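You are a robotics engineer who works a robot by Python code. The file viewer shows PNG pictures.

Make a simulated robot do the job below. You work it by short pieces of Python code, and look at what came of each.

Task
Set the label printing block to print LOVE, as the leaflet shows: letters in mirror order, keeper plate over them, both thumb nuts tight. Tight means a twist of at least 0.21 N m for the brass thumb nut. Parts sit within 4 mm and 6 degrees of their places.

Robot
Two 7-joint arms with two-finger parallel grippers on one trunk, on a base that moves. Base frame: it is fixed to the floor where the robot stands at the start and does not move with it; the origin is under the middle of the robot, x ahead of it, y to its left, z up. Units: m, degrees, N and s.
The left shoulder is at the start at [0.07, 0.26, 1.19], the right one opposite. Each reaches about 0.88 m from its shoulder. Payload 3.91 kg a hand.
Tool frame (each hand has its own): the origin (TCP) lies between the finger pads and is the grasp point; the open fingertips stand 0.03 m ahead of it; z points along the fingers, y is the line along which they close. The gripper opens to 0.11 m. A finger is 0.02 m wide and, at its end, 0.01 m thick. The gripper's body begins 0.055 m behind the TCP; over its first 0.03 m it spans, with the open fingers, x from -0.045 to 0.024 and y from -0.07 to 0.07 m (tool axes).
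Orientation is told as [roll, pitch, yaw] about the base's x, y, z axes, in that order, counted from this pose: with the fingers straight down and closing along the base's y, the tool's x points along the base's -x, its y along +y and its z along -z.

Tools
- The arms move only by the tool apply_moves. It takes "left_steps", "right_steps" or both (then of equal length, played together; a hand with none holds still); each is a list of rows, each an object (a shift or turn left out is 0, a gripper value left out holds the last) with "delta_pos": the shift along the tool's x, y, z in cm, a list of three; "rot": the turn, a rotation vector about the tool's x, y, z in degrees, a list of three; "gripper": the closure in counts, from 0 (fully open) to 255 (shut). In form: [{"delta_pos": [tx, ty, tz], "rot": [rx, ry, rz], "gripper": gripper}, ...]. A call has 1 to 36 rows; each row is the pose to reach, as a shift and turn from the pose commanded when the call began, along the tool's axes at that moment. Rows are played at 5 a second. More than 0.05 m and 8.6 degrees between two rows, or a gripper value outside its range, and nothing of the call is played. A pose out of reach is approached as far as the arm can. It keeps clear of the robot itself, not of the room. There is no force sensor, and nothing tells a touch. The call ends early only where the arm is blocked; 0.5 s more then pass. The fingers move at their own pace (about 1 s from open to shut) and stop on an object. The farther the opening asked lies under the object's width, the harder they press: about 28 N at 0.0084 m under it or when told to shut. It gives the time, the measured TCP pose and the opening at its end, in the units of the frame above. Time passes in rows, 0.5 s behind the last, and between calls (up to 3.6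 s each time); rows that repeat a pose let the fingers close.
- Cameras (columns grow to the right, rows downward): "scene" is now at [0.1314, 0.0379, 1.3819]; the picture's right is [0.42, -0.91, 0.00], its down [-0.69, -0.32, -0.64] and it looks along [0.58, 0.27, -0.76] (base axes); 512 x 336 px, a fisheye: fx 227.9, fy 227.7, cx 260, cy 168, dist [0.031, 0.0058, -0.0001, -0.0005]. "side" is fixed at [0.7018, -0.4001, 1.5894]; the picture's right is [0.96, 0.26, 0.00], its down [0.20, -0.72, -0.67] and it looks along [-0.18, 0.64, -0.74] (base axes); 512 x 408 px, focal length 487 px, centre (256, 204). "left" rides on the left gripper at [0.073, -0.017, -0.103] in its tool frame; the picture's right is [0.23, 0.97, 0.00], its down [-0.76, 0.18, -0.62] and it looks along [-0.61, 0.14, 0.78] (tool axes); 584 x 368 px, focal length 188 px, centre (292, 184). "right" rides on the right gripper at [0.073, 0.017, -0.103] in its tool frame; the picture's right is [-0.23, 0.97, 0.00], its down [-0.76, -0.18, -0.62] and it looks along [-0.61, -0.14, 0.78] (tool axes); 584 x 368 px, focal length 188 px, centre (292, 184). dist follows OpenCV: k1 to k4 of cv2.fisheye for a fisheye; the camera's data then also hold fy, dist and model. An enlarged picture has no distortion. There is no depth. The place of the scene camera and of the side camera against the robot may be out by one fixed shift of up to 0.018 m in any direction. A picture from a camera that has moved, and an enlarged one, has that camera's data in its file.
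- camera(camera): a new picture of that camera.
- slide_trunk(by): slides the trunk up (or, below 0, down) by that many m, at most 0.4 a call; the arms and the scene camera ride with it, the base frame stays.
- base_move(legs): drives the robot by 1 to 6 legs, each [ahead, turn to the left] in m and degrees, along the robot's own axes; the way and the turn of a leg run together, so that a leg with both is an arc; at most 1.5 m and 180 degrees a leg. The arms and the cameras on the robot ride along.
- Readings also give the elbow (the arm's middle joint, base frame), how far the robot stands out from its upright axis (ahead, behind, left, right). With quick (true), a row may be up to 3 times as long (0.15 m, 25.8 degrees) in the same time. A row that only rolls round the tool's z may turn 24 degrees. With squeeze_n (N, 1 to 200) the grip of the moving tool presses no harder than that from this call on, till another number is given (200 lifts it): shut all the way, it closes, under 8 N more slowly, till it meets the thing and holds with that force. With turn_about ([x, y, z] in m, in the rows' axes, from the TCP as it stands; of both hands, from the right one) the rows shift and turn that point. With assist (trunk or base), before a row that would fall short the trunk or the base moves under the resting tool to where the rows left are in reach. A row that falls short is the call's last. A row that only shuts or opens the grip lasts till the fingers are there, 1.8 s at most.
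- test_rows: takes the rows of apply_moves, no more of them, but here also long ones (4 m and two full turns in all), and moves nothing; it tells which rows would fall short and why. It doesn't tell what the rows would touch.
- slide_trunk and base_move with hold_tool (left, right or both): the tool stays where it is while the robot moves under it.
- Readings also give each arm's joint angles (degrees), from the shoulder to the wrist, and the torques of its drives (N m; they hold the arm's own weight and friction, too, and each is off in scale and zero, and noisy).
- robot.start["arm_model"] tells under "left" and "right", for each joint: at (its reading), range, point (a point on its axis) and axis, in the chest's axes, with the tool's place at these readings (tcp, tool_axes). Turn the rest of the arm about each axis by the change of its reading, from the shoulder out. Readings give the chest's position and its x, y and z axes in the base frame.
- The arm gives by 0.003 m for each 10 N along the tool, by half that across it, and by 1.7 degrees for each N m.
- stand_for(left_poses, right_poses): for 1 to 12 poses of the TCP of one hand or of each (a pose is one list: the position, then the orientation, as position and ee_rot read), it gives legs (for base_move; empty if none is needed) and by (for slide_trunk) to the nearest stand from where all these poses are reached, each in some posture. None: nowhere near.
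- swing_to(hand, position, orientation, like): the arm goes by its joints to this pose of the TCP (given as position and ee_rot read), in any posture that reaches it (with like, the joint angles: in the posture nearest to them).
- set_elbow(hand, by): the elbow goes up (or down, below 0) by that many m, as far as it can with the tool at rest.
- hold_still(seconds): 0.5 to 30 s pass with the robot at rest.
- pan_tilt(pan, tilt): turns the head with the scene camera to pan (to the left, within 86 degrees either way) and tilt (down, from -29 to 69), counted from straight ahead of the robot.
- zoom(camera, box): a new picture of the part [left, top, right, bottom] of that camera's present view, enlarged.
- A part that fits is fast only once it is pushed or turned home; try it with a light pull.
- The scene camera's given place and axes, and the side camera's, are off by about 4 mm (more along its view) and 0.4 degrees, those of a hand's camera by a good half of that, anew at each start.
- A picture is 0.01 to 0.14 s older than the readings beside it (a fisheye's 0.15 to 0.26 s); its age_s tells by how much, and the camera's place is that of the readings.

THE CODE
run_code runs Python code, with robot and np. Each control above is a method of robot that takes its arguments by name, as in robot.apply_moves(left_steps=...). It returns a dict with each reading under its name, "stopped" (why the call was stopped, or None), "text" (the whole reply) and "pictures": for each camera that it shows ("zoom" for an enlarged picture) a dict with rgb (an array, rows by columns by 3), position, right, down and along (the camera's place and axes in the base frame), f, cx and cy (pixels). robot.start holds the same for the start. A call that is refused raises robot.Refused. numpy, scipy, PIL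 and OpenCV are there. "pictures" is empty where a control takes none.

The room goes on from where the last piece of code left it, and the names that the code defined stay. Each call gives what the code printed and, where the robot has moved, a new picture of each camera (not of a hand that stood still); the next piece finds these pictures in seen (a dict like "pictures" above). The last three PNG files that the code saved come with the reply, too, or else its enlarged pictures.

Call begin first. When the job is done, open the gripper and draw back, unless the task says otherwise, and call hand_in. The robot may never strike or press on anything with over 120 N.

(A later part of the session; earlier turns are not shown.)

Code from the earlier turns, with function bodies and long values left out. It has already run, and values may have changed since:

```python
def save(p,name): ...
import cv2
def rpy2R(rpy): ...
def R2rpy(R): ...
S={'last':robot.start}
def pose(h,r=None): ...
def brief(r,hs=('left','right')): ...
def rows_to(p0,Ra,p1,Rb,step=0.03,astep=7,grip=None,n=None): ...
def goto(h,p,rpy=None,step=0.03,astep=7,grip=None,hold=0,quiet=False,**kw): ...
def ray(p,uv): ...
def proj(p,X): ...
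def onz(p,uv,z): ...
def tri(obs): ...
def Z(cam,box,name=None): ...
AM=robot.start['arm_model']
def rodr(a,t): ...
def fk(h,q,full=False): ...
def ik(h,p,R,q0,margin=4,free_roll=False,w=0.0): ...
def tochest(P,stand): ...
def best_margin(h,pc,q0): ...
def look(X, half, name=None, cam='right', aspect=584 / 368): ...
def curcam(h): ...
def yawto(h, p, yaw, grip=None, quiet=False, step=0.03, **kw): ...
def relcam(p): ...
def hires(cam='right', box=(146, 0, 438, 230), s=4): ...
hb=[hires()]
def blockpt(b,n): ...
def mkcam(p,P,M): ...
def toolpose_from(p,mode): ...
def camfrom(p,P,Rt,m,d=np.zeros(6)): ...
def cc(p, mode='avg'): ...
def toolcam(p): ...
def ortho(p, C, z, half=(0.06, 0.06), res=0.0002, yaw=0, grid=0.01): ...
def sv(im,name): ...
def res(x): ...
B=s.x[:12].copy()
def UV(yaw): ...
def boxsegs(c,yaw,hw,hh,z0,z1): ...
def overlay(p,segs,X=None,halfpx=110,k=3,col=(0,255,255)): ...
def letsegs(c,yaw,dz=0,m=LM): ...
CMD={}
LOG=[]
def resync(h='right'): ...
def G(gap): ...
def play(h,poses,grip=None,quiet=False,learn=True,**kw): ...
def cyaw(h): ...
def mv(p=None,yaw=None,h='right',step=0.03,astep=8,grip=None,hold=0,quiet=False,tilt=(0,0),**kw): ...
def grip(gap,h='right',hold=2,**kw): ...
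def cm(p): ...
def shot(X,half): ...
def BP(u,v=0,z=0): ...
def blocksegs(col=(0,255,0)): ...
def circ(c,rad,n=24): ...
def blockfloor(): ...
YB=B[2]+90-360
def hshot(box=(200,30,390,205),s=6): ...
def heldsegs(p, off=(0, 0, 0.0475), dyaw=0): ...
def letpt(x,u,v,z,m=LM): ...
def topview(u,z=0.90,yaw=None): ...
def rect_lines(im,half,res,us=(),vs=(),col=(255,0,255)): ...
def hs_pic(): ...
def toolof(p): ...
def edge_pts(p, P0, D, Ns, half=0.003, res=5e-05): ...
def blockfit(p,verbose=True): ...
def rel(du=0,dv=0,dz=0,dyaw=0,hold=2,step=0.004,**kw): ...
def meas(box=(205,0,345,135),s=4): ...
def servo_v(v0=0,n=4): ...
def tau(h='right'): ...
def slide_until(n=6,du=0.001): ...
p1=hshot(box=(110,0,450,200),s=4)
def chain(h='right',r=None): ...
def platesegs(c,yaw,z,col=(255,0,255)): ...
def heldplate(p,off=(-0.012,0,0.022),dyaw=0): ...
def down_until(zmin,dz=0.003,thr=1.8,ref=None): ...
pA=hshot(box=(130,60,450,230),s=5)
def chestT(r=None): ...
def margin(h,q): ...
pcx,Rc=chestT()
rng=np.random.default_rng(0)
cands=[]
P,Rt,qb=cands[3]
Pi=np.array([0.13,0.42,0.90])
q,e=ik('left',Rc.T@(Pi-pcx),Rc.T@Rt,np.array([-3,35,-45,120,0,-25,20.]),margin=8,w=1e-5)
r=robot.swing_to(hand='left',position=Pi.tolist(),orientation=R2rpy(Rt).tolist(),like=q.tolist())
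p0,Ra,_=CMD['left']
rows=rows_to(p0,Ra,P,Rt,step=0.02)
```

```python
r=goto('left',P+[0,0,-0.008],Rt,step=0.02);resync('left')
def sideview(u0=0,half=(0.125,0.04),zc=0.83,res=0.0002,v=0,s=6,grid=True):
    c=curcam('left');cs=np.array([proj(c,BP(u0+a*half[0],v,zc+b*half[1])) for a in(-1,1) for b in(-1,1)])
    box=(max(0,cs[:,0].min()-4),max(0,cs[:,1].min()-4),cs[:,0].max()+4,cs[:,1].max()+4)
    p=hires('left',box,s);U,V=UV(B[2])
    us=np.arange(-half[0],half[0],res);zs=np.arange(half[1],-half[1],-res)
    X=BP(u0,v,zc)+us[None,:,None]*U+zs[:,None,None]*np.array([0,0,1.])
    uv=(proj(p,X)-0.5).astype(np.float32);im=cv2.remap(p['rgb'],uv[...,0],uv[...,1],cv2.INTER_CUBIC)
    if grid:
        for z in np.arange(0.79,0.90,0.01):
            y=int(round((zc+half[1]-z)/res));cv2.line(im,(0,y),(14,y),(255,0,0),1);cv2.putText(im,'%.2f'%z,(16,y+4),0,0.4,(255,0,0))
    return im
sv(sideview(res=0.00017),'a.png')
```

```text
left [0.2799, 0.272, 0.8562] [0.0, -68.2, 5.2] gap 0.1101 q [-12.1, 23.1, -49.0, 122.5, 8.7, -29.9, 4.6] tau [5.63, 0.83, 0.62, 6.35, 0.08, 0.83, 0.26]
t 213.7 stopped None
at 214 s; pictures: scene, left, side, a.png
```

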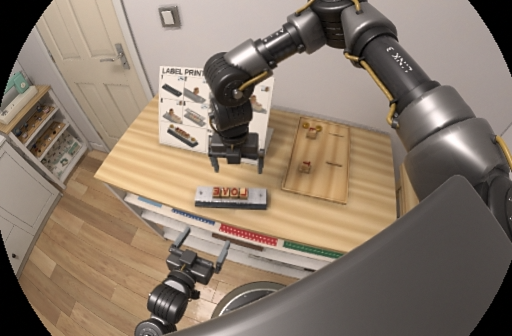

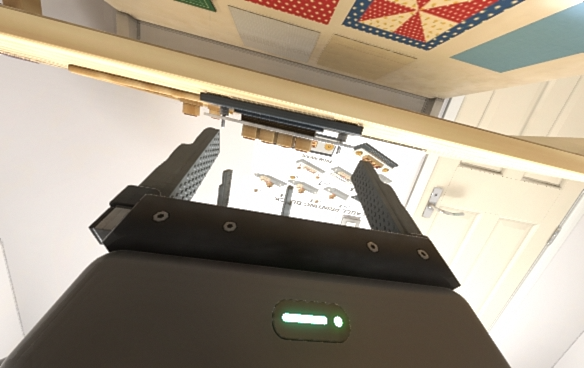

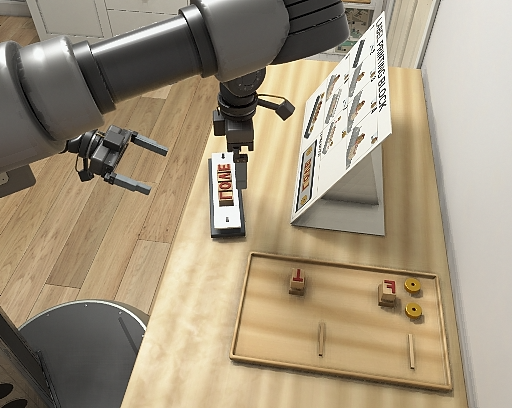

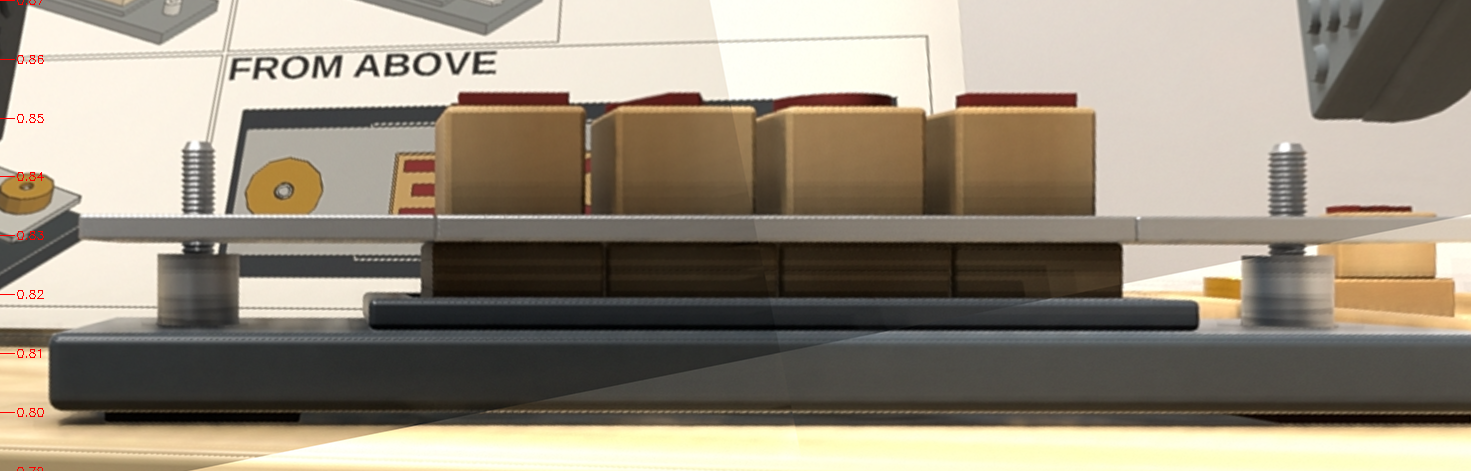

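```python
mv([0.58,0.08,0.95],-250,quiet=True)
mv([0.72,0.07,0.92],-300,quiet=True)
mv([0.76,0.09,0.90],-353.5,grip=G(0.044))
mv([0.82,0.10,0.885],step=0.02)
N1=np.array([0.862,0.096,0.815]);N2=np.array([0.857,0.148,0.815])
pn=shot((N1+N2)/2,0.06);save(pn,'a.png')
print(chain()[0][3:6])
```

```text
right at [0.7609 0.0901 0.8993] [0.1, 0.0, 6.5] err mm [ 0.9  0.1 -0.7] [ 0.1   0.01 -0.  ] gap 0.0437 q [88.5, 50.6, -111.2, 82.5, -67.6, 1.9, 163.4] tau [26.5, -0.58, 10.2, 0.19, 0.02, 0.02, -0.08]
right at [0.8194 0.1025 0.885 ] [0.3, -0.2, 6.7] err mm [-0.6  2.5  0. ] [ 0.32 -0.16  0.2 ] gap 0.0437 q [87.0, 43.6, -115.5, 61.8, -64.2, 10.7, 151.9] tau [29.21, 0.3, 8.07, -0.36, -0.01, -0.03, -0.04]
[[ 0.6837 -0.0712  1.2429]
 [ 0.8058  0.1057  1.1499]
 [ 0.8192  0.1007  1.0738]]
at 222 s; pictures: scene, right, side, a.png
```

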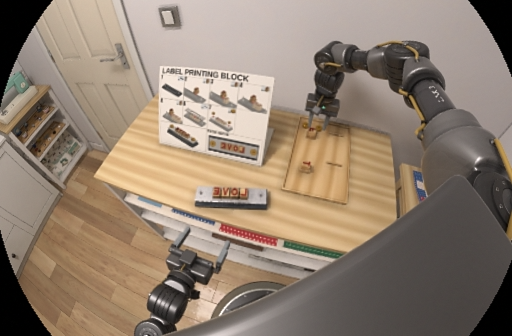

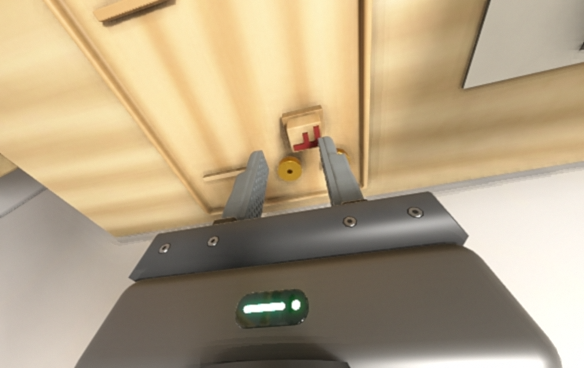

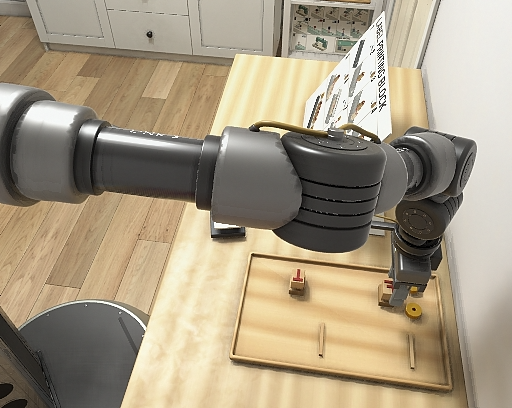

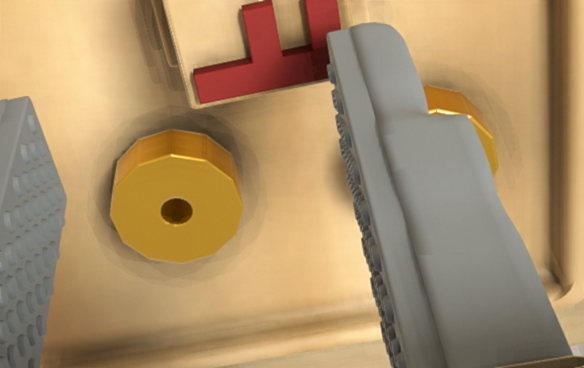

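```python
N1,e=tri([(pn,(177.5,211.5)),(p1,(514.5,660.5))]);print(N1,e)
sv(ortho(pn,N1,N1[2],half=(0.025,0.025),res=0.0001,yaw=6.5)[0],'b.png')
zs=Z('side',[380,110,500,230],'a.png')
ptsj,axj=chain();print(ptsj[4],axj[4],axj[5])
off=np.array([-0.004,-0.002,0.0])
segs=[(ptsj[4]-0.06*axj[4],ptsj[4]+0.06*axj[4])]
a=axj[4];b1=np.cross(a,[0,0,1]);b1/=np.linalg.norm(b1);b2=np.cross(a,b1)
for s_ in(-0.06,0.06):
    Pp=[ptsj[4]+s_*a+0.045*(np.cos(t)*b1+np.sin(t)*b2) for t in np.linspace(0,2*np.pi,25)];segs+=list(zip(Pp[:-1],Pp[1:]))
nW=np.array([0.9935,0.114,0]);print('max along wall normal',max(x[0]@nW for x in segs),'table edge 0.9443')
sv(overlay(zs,[(x+off,y+off) for x,y in segs]),'a.png')
p0,Ra,_=CMD['right']
print(robot.test_rows(right_steps=rows_to(p0,Ra,np.array([N1[0],N1[1],0.885]),Ra)+rows_to(p0,Ra,np.array([N1[0],N1[1],0.835]),Ra)[-1:])['text'])
```

```text
[0.8602 0.0943 0.8185] [0.0002, 0.0002]
[0.8058 0.1057 1.1499] [ 0.915  -0.3585  0.1851] [0.3644 0.9312 0.0028]
max along wall normal 0.8869421436637639 table edge 0.9443
every row is in reach
at 222 s; pictures: scene, side, b.png, a.png
```

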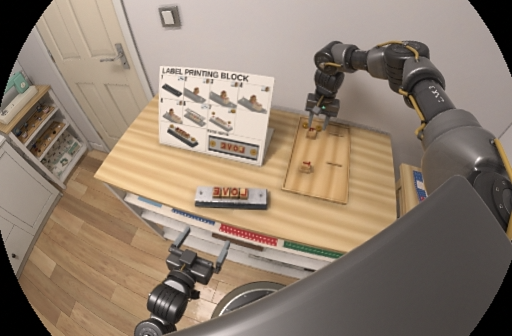

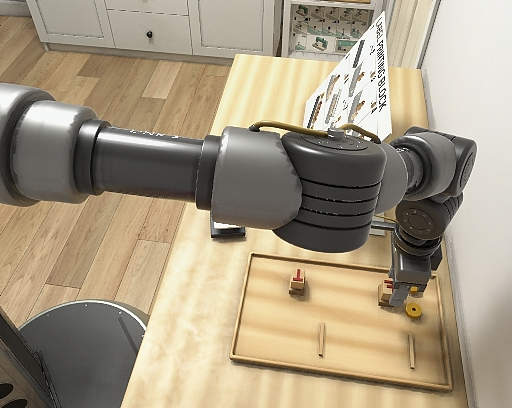

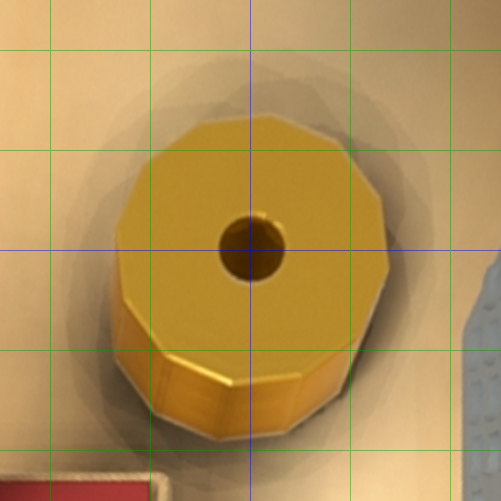

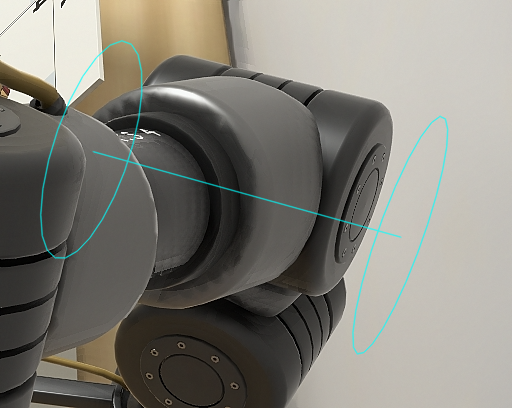

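```python
tc=toolcam(hb[1])
for uv in ((864,516),(915,508),(945,535),(970,572),(1013,572),(1070,640),(1165,750)):
    o,d=ray(tc,np.array(uv)+0.5);print(uv,(o+d*(0.0095-o[0])/d[0]))
mv([N1[0],N1[1],0.885],-346.2,grip=G(0.038),step=0.015)
mv([N1[0],N1[1],0.858],step=0.01,hold=2)
pn2=shot(N1,0.045)
print(tri([(pn,(177.5,211.5)),(p1,(514.5,660.5))]))
sv(overlay(pn2,circ(N1,0.0136)+circ(N1,0.0033)),'a.png')
print(chain()[0][3:6])
```

```text
(864, 516) [0.0095 0.0555 0.0304]
(915, 508) [0.0095 0.0643 0.0293]
(945, 535) [0.0095 0.0651 0.017 ]
(970, 572) [0.0095 0.064  0.0036]
(1013, 572) [0.0095 0.0694 0.0012]
(1070, 640) [ 0.0095  0.0683 -0.0183]
(1165, 750) [ 0.0095  0.0674 -0.0408]
right at [0.8602 0.095  0.884 ] [-0.2, 0.0, 13.9] err mm [ 0.   0.7 -1. ] [-0.19 -0.05  0.1 ] gap 0.0377 q [86.1, 38.1, -121.0, 44.9, -63.1, 20.5, 136.2] tau [31.79, 0.54, 6.17, -1.62, 0.0, 0.0, -0.05]
right at [0.8602 0.0929 0.8563] [-0.2, -0.1, 13.8] err mm [ 0.  -1.4 -1.7] [-0.17 -0.14 -0.01] gap 0.0377 q [82.7, 36.2, -123.4, 41.3, -58.8, 22.7, 137.1] tau [31.95, 1.01, 5.37, -1.46, -0.03, -0.04, -0.05]
(array([0.8602, 0.0943, 0.8185]), [0.0002, 0.0002])
[[ 0.6722 -0.0284  1.2168]
 [ 0.8346  0.108   1.1178]
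 [ 0.8609  0.0932  1.0464]]
at 224 s; pictures: scene, right, side, a.png
```

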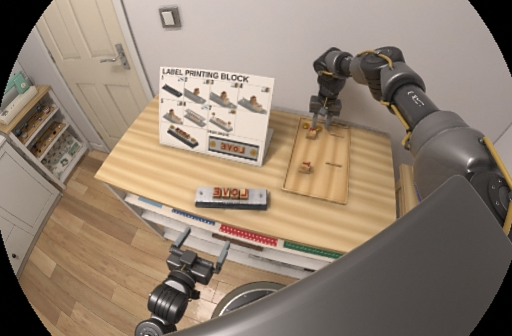

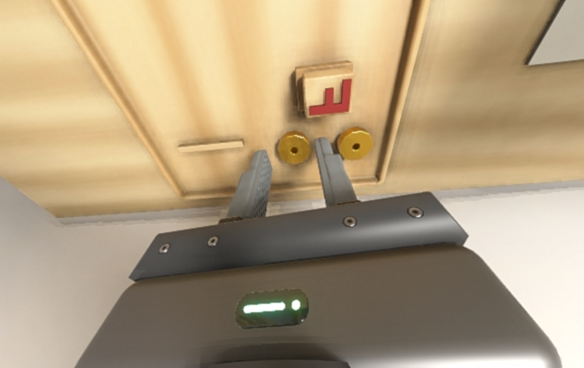

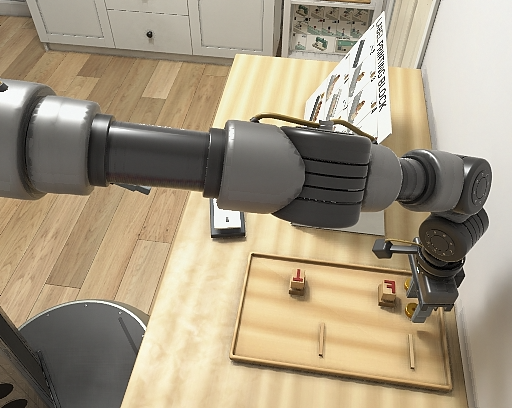

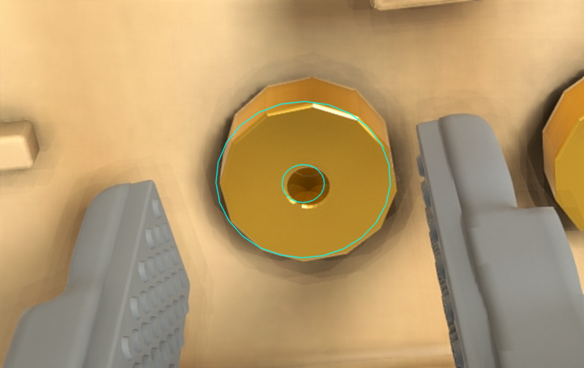

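```python
N1b,e=tri([(pn,(177.5,211.5)),(p1,(514.5,660.5)),(pn2,(307.5,186.5))]);print(N1b,e,onz(pn2,(307.5,186.5),N1b[2]),toolof(pn2)[0])
pn3=shot(N2+[0,0,0.003],0.045);save(pn3,'c.png')
mv([N1b[0],N1b[1]+0.0003,0.840],step=0.006,hold=2)
grip(0,hold=6)
def nutpic(): return shot(CMD['right'][0]+[0,0,-0.022],0.035)
def heldnut(p,off=(0,0,0.0215)):
    P,Rt=toolof(p);return [tuple(P+Rt@(np.array(off)+x) for x in sg) for sg in circ([0,0,0],0.0136)+circ([0,0,0],0.0033)]
pa=nutpic()
mv(CMD['right'][0]+[0,0,0.012],step=0.004,hold=1)
mv(CMD['right'][0]+[0,0,0.04],step=0.012,hold=1)
pb=nutpic()
sv(np.vstack([overlay(pa,heldnut(pa)),overlay(pb,heldnut(pb))]),'a.png')
```

```text
[0.8605 0.0946 0.8182] [0.0003, 0.0003, 0.0005] [0.8608 0.095  0.8182] [0.8605 0.0933 0.8565]
right at [0.8604 0.0949 0.8382] [-0.2, -0.1, 13.8] err mm [-0.1 -0.  -1.8] [-0.17 -0.14 -0.01] gap 0.0377 q [80.1, 34.3, -124.0, 37.1, -57.3, 24.5, 136.4] tau [32.43, 1.7, 4.72, -2.26, -0.05, -0.02, -0.05]
right at [0.8605 0.0948 0.8382] [-0.2, -0.1, 13.8] err mm [ 0.  -0.1 -1.6] [-0.15 -0.13 -0.01] gap 0.0268 q [80.1, 34.2, -124.0, 37.0, -57.3, 24.6, 136.3] tau [31.24, 0.99, 4.6, -2.17, -0.07, 0.14, -0.09]
right at [0.8605 0.0944 0.8512] [-0.2, -0.1, 13.8] err mm [ 0.  -0.5 -0.5] [-0.17 -0.14 -0.01] gap 0.0268 q [81.7, 35.6, -122.9, 39.9, -58.7, 22.9, 136.5] tau [32.48, 0.9, 5.39, -1.78, -0.11, 0.08, -0.06]
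right at [0.8611 0.095  0.8926] [-0.2, -0.1, 13.8] err mm [0.6 0.2 1. ] [-0.17 -0.14 -0.01] gap 0.0268 q [86.8, 38.1, -121.3, 45.2, -63.4, 20.7, 136.3] tau [31.8, 0.13, 6.05, -1.8, -0.09, 0.09, -0.07]
at 229 s; pictures: scene, right, side, c.png, a.png
```

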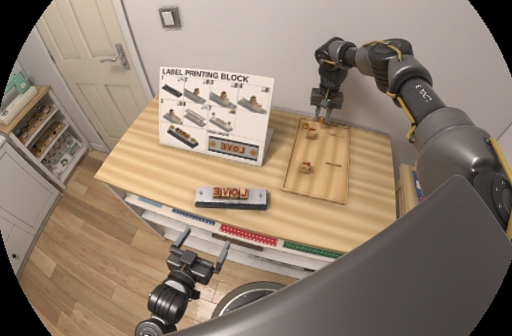

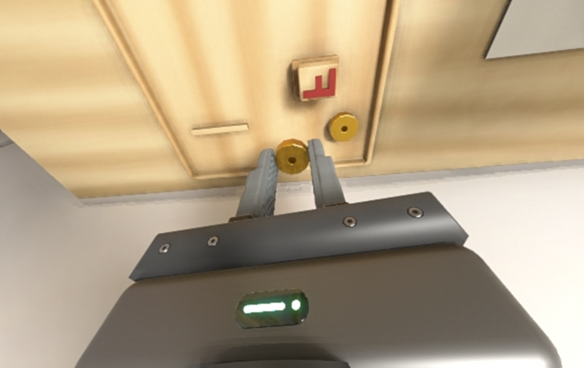

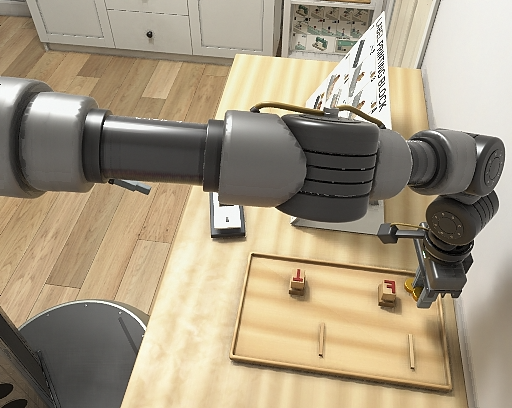

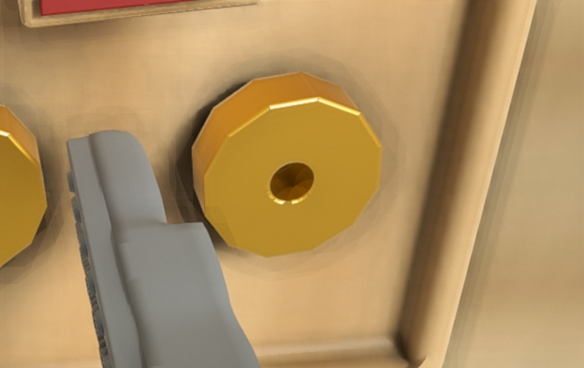

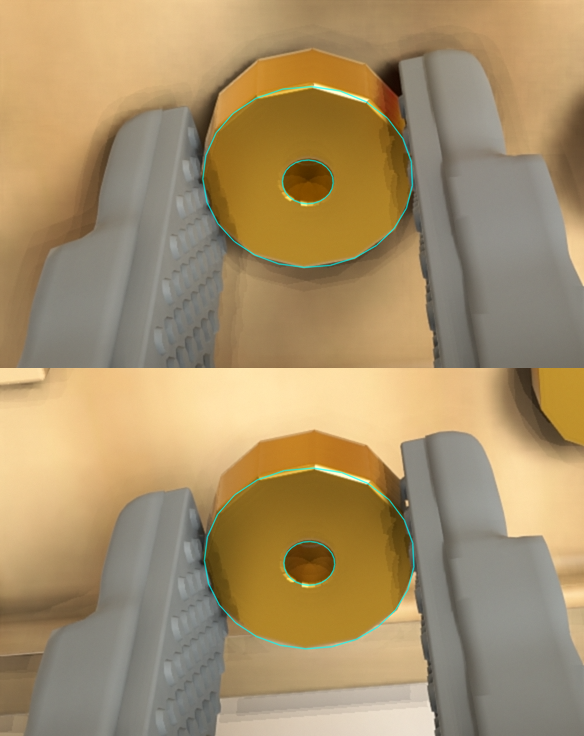

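```python
mv([0.78,0.09,0.92],step=0.02,quiet=True)
mv([0.72,0.08,0.93],-260,step=0.02,quiet=True)
SR=BP(0.0925);SL=BP(-0.0925)
mv([SR[0],SR[1],0.93],-200,step=0.025,quiet=True)
mv(None,20,quiet=True)
mv([SR[0],SR[1],0.892],step=0.012,hold=2)
def studside(sg,zc=0.85,half=(0.04,0.035),res=0.0001): return sideview(sg*0.0925,half,zc,res)
sv(studside(1),'a.png')
p=hshot(box=(240,70,400,190),s=6)
sv(overlay(p,heldnut(p)+[x+((0,255,0),) for x in circ([SR[0],SR[1],0.8435],0.003)]+platesegs(BP(0),B[2]-90,0.8305)),'b.png')
```

```text
right at [0.487  0.1934 0.8921] [0.1, 0.0, 19.9] err mm [-0.3  0.4  0.1] [ 0.09  0.03 -0.1 ] gap 0.0268 q [97.0, 20.3, -128.0, 117.4, -54.9, -9.5, -150.4] tau [28.19, -0.7, 8.74, 1.51, -0.08, 0.06, -0.1]
at 244 s; pictures: scene, right, side, a.png, b.png
```

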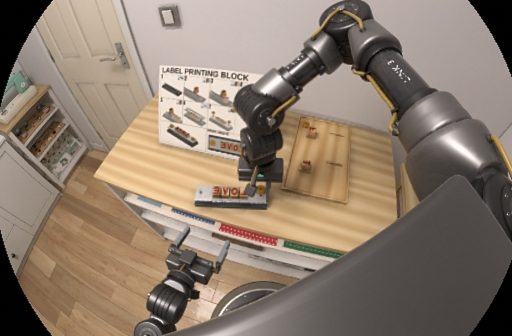

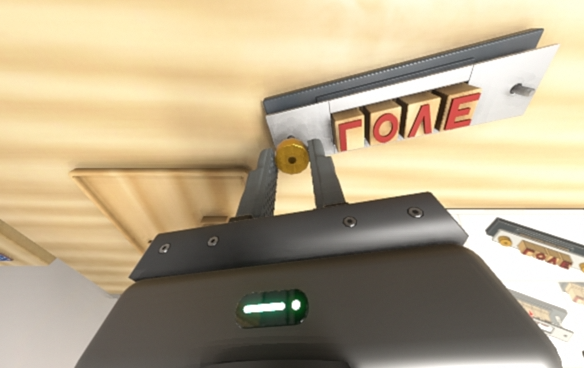

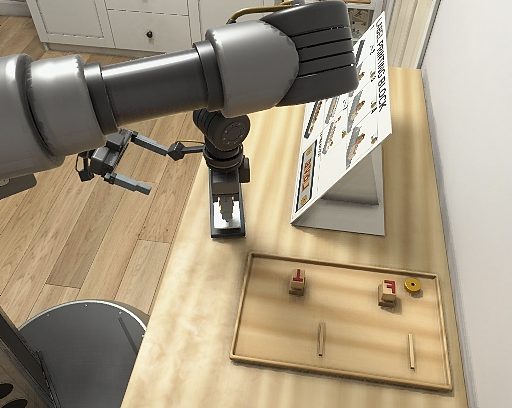

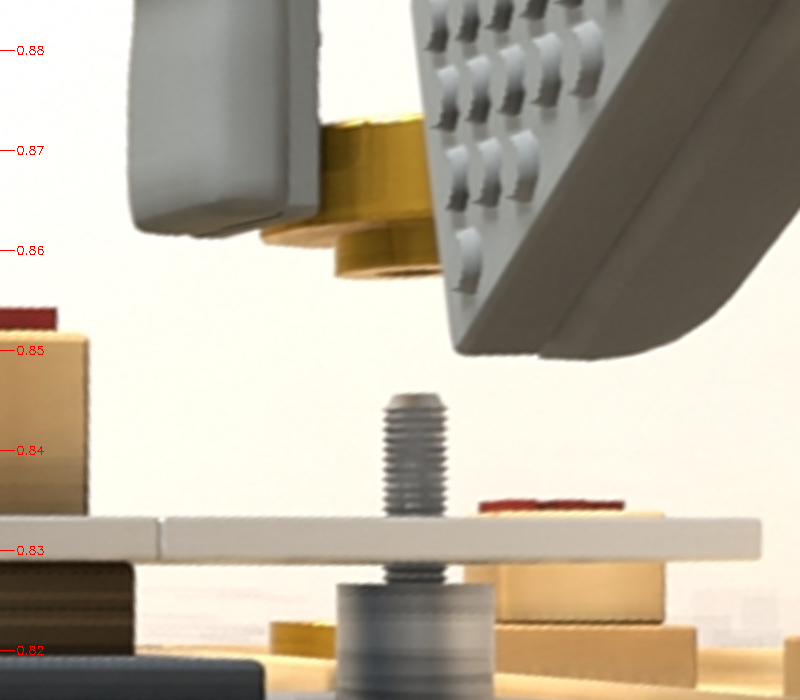

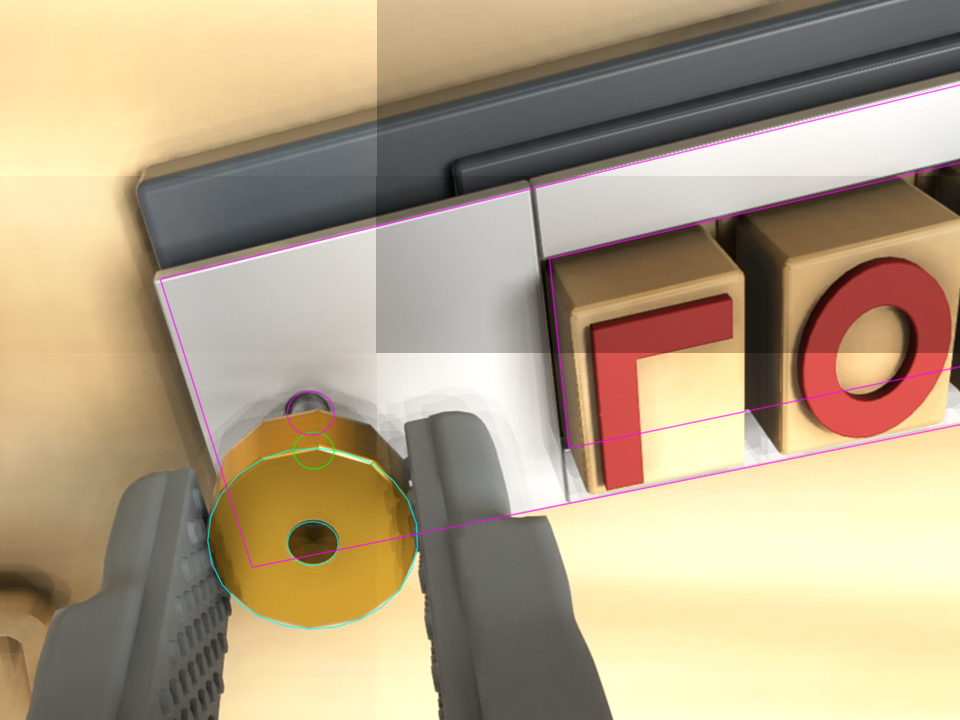

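```python
grip(0.004,h='left',hold=2,quiet=True)
rel(du=0.0005,dz=-0.0095)
sv(studside(1,half=(0.03,0.03)),'a.png')
p=hshot(box=(240,70,400,190),s=6)
sv(overlay(p,heldnut(p)+platesegs(BP(0),B[2]-90,0.8305)),'b.png')
P_,R_=toolof(p);U,V=UV(B[2]);print((P_-BP(0))@U,(P_-BP(0))@V,P_[2],R2rpy(R_))
```

```text
right at [0.4883 0.1939 0.883 ] [0.1, 0.0, 19.9] err mm [0.9 1.4 0.5] [ 0.09  0.03 -0.09] gap 0.0268 q [95.9, 20.2, -128.3, 116.3, -54.5, -10.1, -151.3] tau [27.57, -1.07, 8.31, 1.23, -0.06, 0.05, -0.11]
0.09247129519727662 0.0006160326865908734 0.8830531861258739 [ 0.052  -0.0177 19.8972]
at 246 s; pictures: scene, right, left, side, a.png, b.png
```

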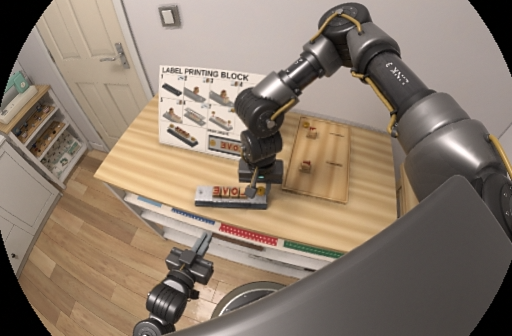

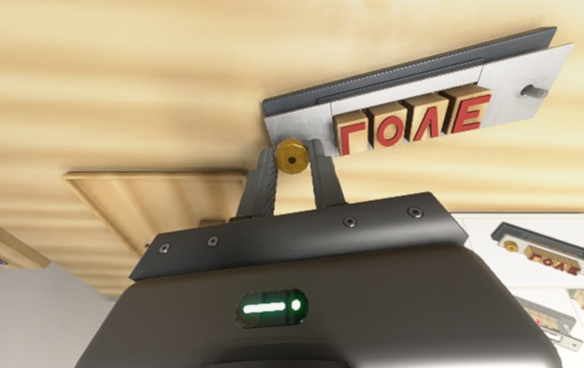

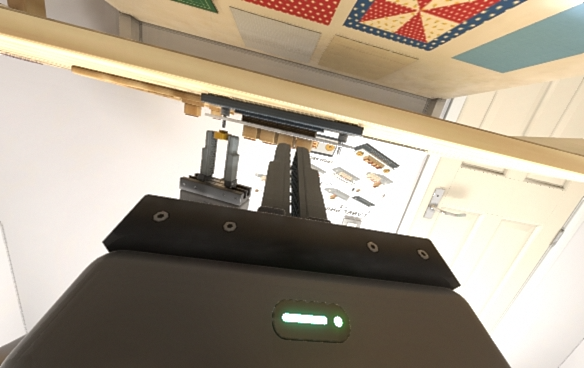

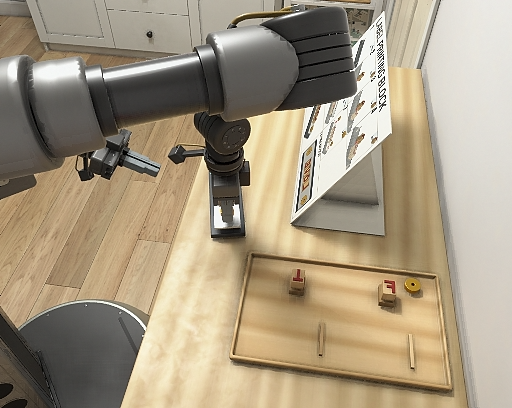

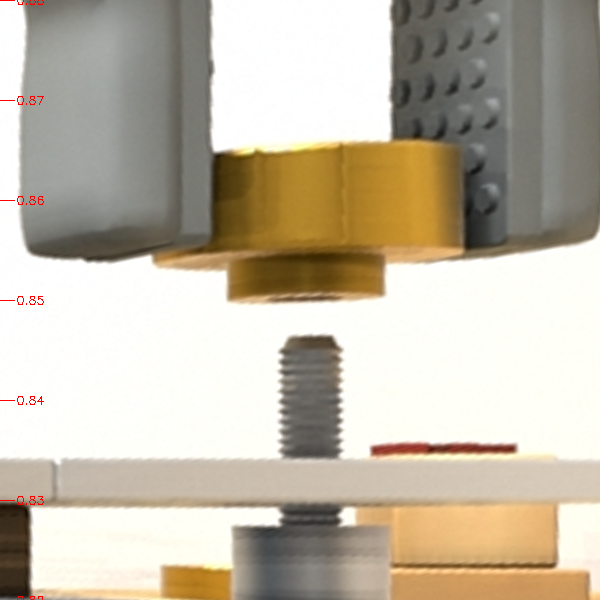

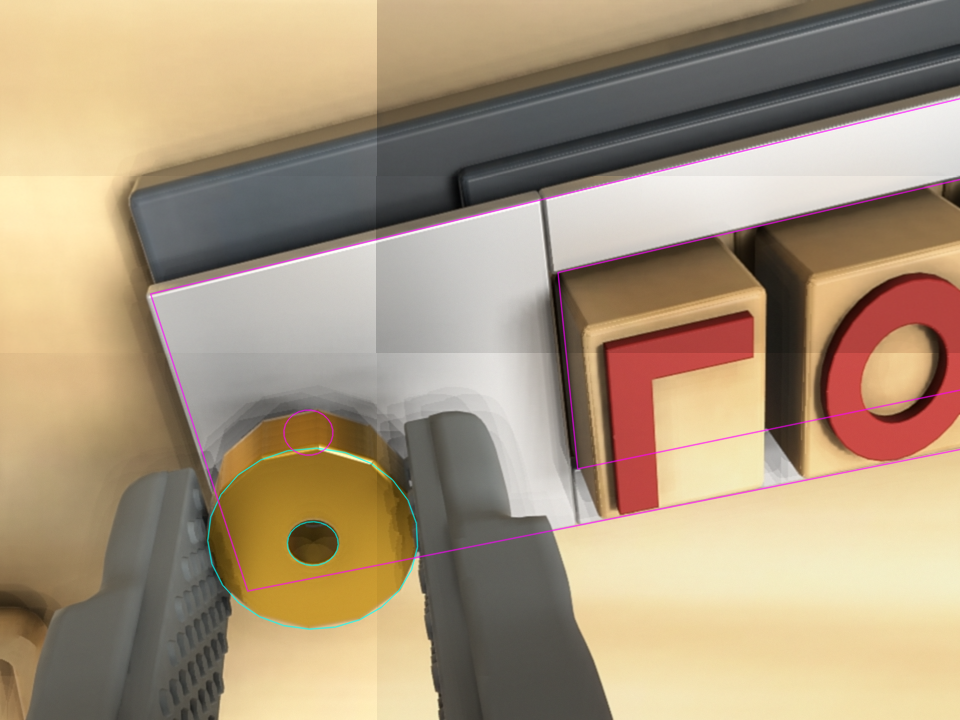

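```python
rel(du=0.0004,quiet=True)
ref=np.array([27.9,-0.8,8.5,1.3,-0.07,0.06,-0.1])
down_until(0.8752,dz=0.0012,ref=ref,thr=1.2)
sv(studside(1,half=(0.03,0.03)),'a.png')
```

```text
z 0.8813 err u 0.4 v -0.9 z -0.2 [27.23 -1.22  8.39  1.39 -0.14  0.01 -0.05]
z 0.8801 err u -0.1 v -0.3 z -0.1 [27.63 -0.74  8.49  1.23 -0.11  0.07 -0.09]
z 0.8789 err u -0.4 v 0.8 z -0.3 [27.86 -1.16  8.31  1.25 -0.07  0.05 -0.03]
z 0.8777 err u -0.8 v 1.3 z 0.1 [27.67 -1.28  8.04  1.12 -0.06  0.1  -0.08]
z 0.8765 err u 0.6 v 0.2 z -0.4 [27.82 -1.45  8.53  1.43 -0.04  0.06 -0.08]
z 0.8753 err u -0.1 v -0.0 z -0.6 [27.62 -1.07  8.09  1.12 -0.03  0.09 -0.08]
z 0.8752 err u -0.1 v -0.1 z -0.4 [28.02 -0.74  8.5   1.3  -0.07  0.06 -0.11]
at 252 s; pictures: scene, right, side, a.png
```

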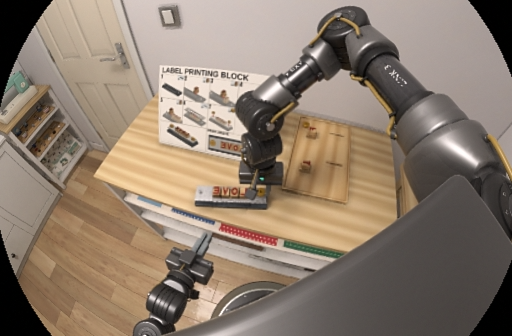

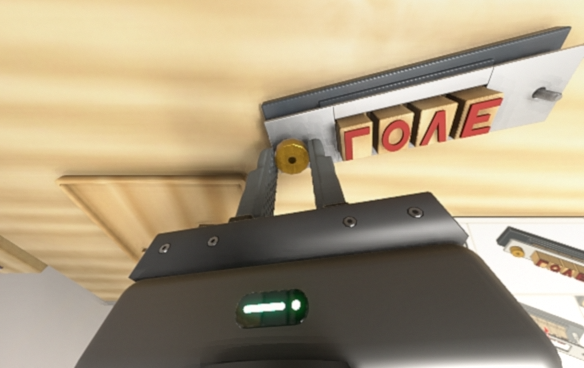

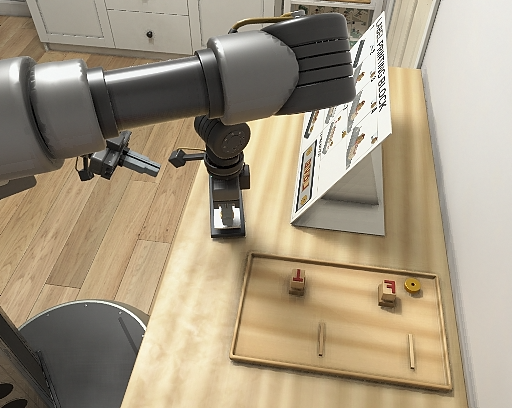

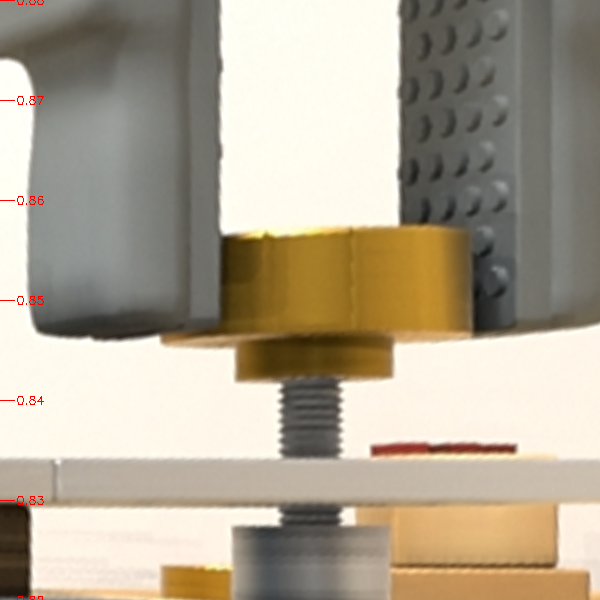

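```python
rel(du=-0.0003,quiet=True)
down_until(0.868,dz=0.001,ref=ref,thr=1.0)
sv(studside(1,half=(0.03,0.03)),'a.png')
```

```text
z 0.8742 err u 0.9 v 0.6 z -1.1 [27.86 -0.84  8.48  1.55 -0.04  0.09 -0.05]
z 0.8732 err u -0.6 v 0.4 z 1.2 [27.56 -1.4   8.63  1.24 -0.01  0.03 -0.05]
z 0.8722 err u 0.8 v 0.8 z 0.2 [27.51 -0.88  8.2   1.16 -0.03  0.05 -0.12]
z 0.8712 err u -0.5 v 0.2 z -1.0 [29.27 -1.47  9.39  0.67  0.03 -0.03 -0.08]
z 0.8702 err u -0.5 v 0.2 z 0.0 [29.51 -0.91  9.59  1.19  0.12 -0.2  -0.06]
z 0.8692 err u -0.5 v 0.1 z 1.0 [27.4  -1.03  8.35  1.36  0.11 -0.2  -0.03]
z 0.8682 err u -0.5 v 0.1 z 2.0 [26.1  -0.72  7.45  0.82  0.18 -0.17 -0.04]
contact
at 258 s; pictures: scene, right, side, a.png
```

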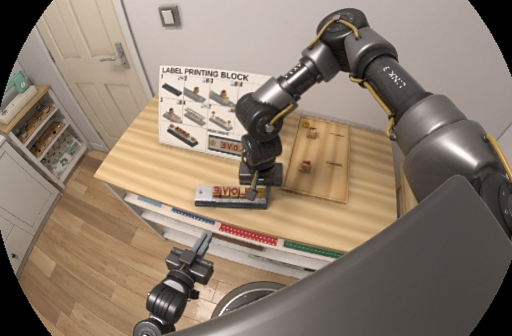

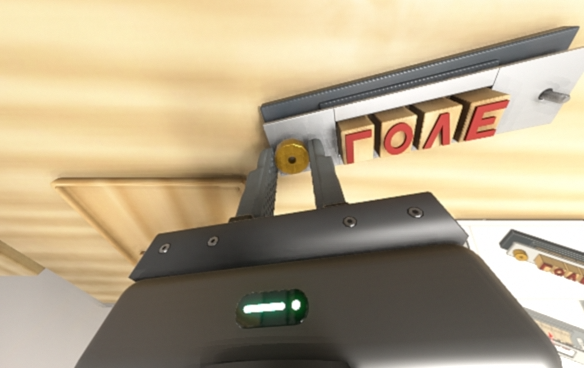

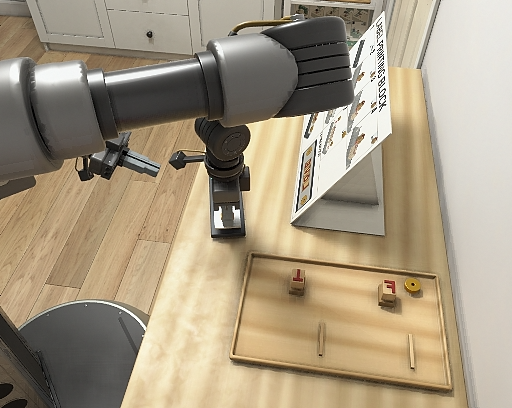

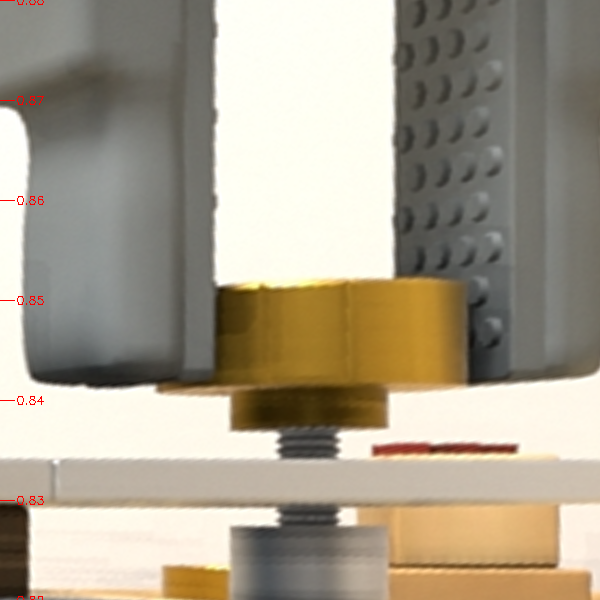

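```python
def turn(dy,pitch=0.001,chunk=50,lim=0.12,astep=8,base=-0.08,show=True):
    n=int(np.ceil(abs(dy)/chunk));U,V=UV(B[2])
    for k in range(n):
        r=mv(CMD['right'][0]+[0,0,pitch*dy/n/360],cyaw('right')+dy/n,astep=astep,learn=False,quiet=True);t=tau();e,er=LOG[-1][2:]
        if show: print('yaw %.0f q7 %.0f err u %.1f v %.1f z %.1f yawerr %.2f gap %.4f'%(cyaw('right'),r['right_joint angles'][6],e@U*1e3,e@V*1e3,e[2]*1e3,er[2],r['right_finger_gap']),t)
        if r['odd'] or abs(t[6]-base)>lim: print('stop');return False
    return True
rel(dz=0.0008,quiet=True)
turn(-180,chunk=45,lim=0.2)
sv(studside(1,half=(0.03,0.03)),'a.png')
```

```text
yaw -25 q7 -109 err u -0.4 v 0.1 z 1.2 yawerr 0.31 gap 0.0268 [26.12 -0.55  9.33  1.05  0.2  -0.09 -0.13]
yaw -70 q7 -65 err u -0.3 v -0.0 z 1.2 yawerr 0.11 gap 0.0268 [26.65 -1.11  8.57  1.29  0.08 -0.27 -0.08]
yaw -115 q7 -20 err u -0.4 v -0.2 z 1.2 yawerr 0.01 gap 0.0268 [26.96 -0.1   9.28  1.   -0.25 -0.14 -0.07]
yaw -160 q7 24 err u 0.4 v 0.6 z 0.6 yawerr 0.21 gap 0.0268 [25.7  -0.06  9.27  1.27 -0.14 -0.07 -0.08]
at 265 s; pictures: scene, right, side, a.png
```

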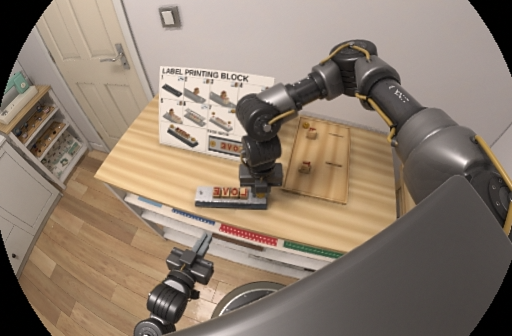

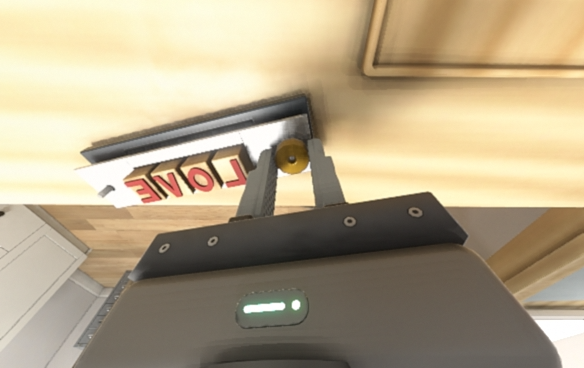

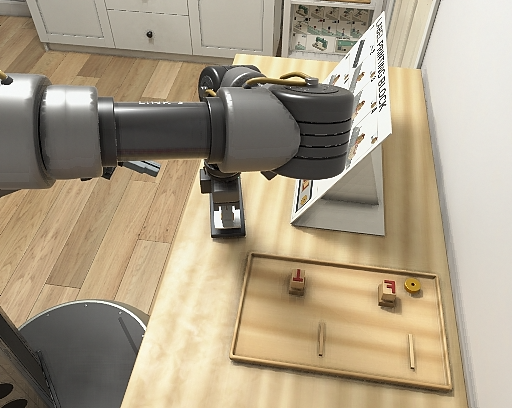

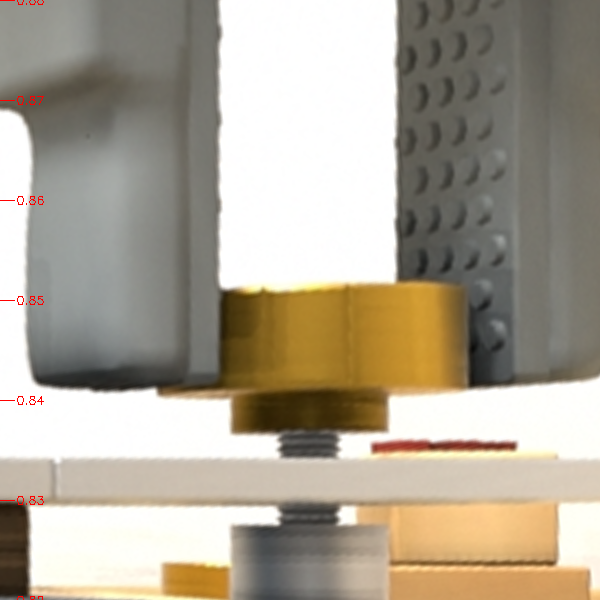

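```python
def rewind(dy=300,dz=0.0):
    grip(0.037,hold=2,learn=False,quiet=True)
    r=mv(CMD['right'][0]+[0,0,dz],cyaw('right')+dy,learn=False,quiet=True,hold=1)
    if r['odd']: return False
    r=grip(0,hold=4,learn=False);return not r['odd']
ok=turn(-130,chunk=65,lim=0.15)
if ok: ok=rewind(300,dz=0.0008)
i1=studside(1,half=(0.03,0.02),zc=0.84)
if ok: ok=turn(-300,chunk=75,lim=0.15)
i2=studside(1,half=(0.03,0.02),zc=0.84)
sv(np.vstack([i1,i2]),'a.png')
```

```text
yaw -225 q7 89 err u 0.1 v 0.8 z 0.6 yawerr -0.19 gap 0.0268 [26.41 -0.23  9.08  0.59 -0.23 -0.36 -0.02]
yaw -290 q7 154 err u 0.2 v 1.0 z 0.6 yawerr -0.09 gap 0.0268 [26.19 -0.41  9.69  1.47 -0.07  0.06 -0.06]
right at [0.4877 0.1921 0.8702] [-0.1, 0.1, 9.9] err mm [ 0.3 -0.3  1.3] [-0.12  0.08 -0.09] gap 0.026 q [91.8, 20.8, -126.2, 114.0, -56.3, -12.1, -143.5] tau [27.95, -0.94, 9.23, 0.93, 0.17, -0.06, -0.09]
yaw -65 q7 -70 err u 0.1 v 0.5 z 1.3 yawerr -0.09 gap 0.0253 [26.49 -0.38  8.22  1.67  0.14 -0.01 -0.05]
yaw -140 q7 4 err u 0.7 v 0.8 z 0.5 yawerr -0.29 gap 0.0253 [25.39 -0.39  9.05  1.57 -0.01 -0.06 -0.04]
yaw -215 q7 79 err u 1.0 v 0.5 z 0.5 yawerr 0.01 gap 0.0253 [25.71 -1.15  9.21  1.67  0.32 -0.03 -0.02]
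yaw -290 q7 153 err u 1.0 v 0.2 z 0.5 yawerr 0.11 gap 0.0253 [24.6  -0.74  8.21  1.76 -0.21  0.11 -0.11]
at 289 s; pictures: scene, right, side, a.png
```

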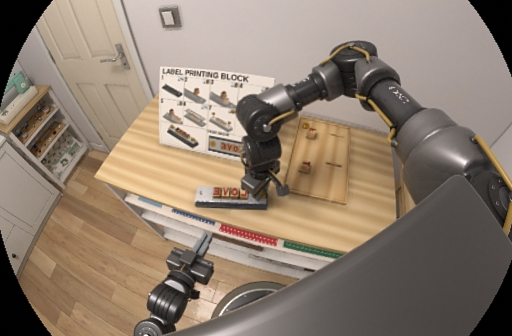

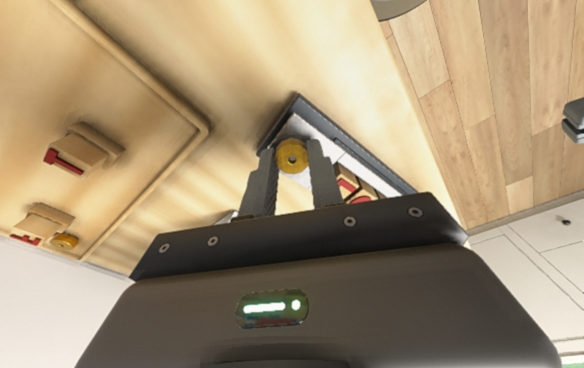

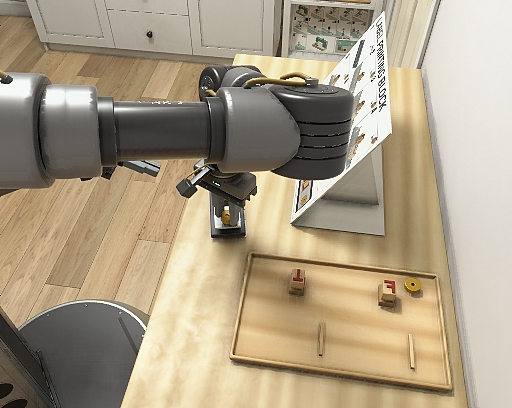

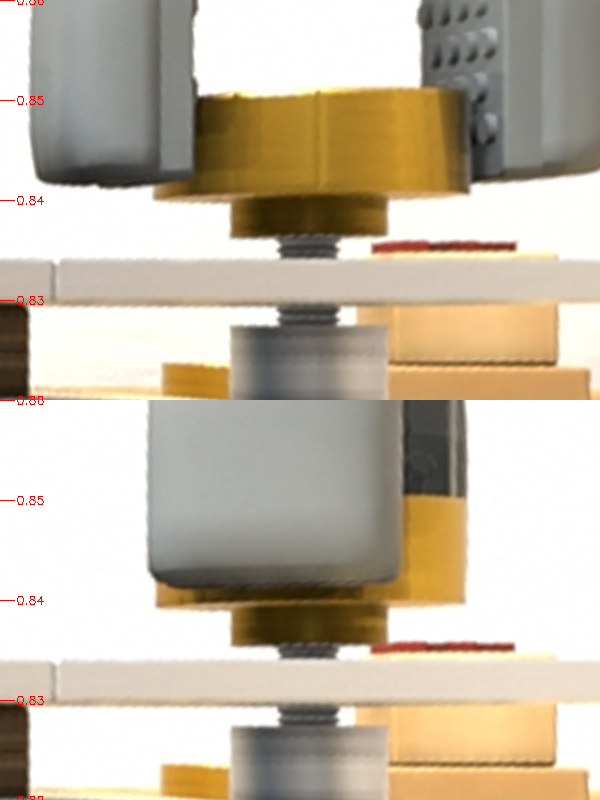

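```python
ok=rewind(300,dz=-0.002)
if ok: ok=turn(-300,chunk=75,lim=0.15)
i1=studside(1,half=(0.03,0.02),zc=0.84)
if ok: ok=rewind(120,dz=0)
if ok: ok=turn(-100,chunk=25,lim=0.12)
i2=studside(1,half=(0.03,0.02),zc=0.84)
sv(np.vstack([i1,i2]),'a.png')
```

```text
right at [0.4875 0.192  0.8665] [0.0, 0.1, 10.0] err mm [ 0.1 -0.4  0.4] [-0.02  0.1   0.01] gap 0.0263 q [90.6, 21.5, -124.9, 113.4, -57.3, -12.5, -144.6] tau [27.53, -0.85, 8.26, 1.19, -0.11, 0.05, -0.1]
yaw -65 q7 -70 err u 0.6 v -0.5 z 0.4 yawerr -0.19 gap 0.0263 [26.9  -0.32  9.76  1.42  0.04 -0.12 -0.08]
yaw -140 q7 3 err u 1.9 v -1.2 z 1.7 yawerr 0.11 gap 0.0269 [28.45  0.34 10.03  0.9  -0.17 -0.46 -0.07]
yaw -215 q7 78 err u 1.6 v -1.2 z 1.7 yawerr 0.01 gap 0.0269 [26.23 -0.29  9.75  1.78  0.    0.03 -0.03]
yaw -290 q7 153 err u 1.6 v -0.8 z 1.6 yawerr 0.01 gap 0.0269 [26.24 -0.03  9.84  1.72 -0.16 -0.03 -0.07]
right at [0.4875 0.1911 0.8655] [-0.1, -0.4, -170.3] err mm [ 0.1 -1.3  0.2] [ 0.03  0.41 -0.29] gap 0.0267 q [86.2, 24.1, -117.3, 113.0, -64.2, -13.9, 34.1] tau [27.51, -1.34, 9.4, 1.75, 0.13, -0.01, -0.05]
yaw -195 q7 59 err u 1.5 v -0.5 z 0.2 yawerr -0.09 gap 0.0267 [26.81 -0.81  9.72  1.39 -0.05  0.   -0.06]
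yaw -220 q7 84 err u 1.5 v 0.5 z 0.5 yawerr 0.21 gap 0.0267 [26.65  0.12  9.49  1.36 -0.12 -0.12 -0.07]
yaw -245 q7 108 err u 1.5 v 0.2 z 0.4 yawerr 0.11 gap 0.0267 [27.38 -1.19 10.81  1.25  0.28 -0.11 -0.11]
yaw -270 q7 133 err u 1.3 v -0.0 z 0.5 yawerr -0.09 gap 0.0267 [26.67 -0.83 10.3   1.83  0.05 -0.04 -0.01]
at 320 s; pictures: scene, right, side, a.png
```

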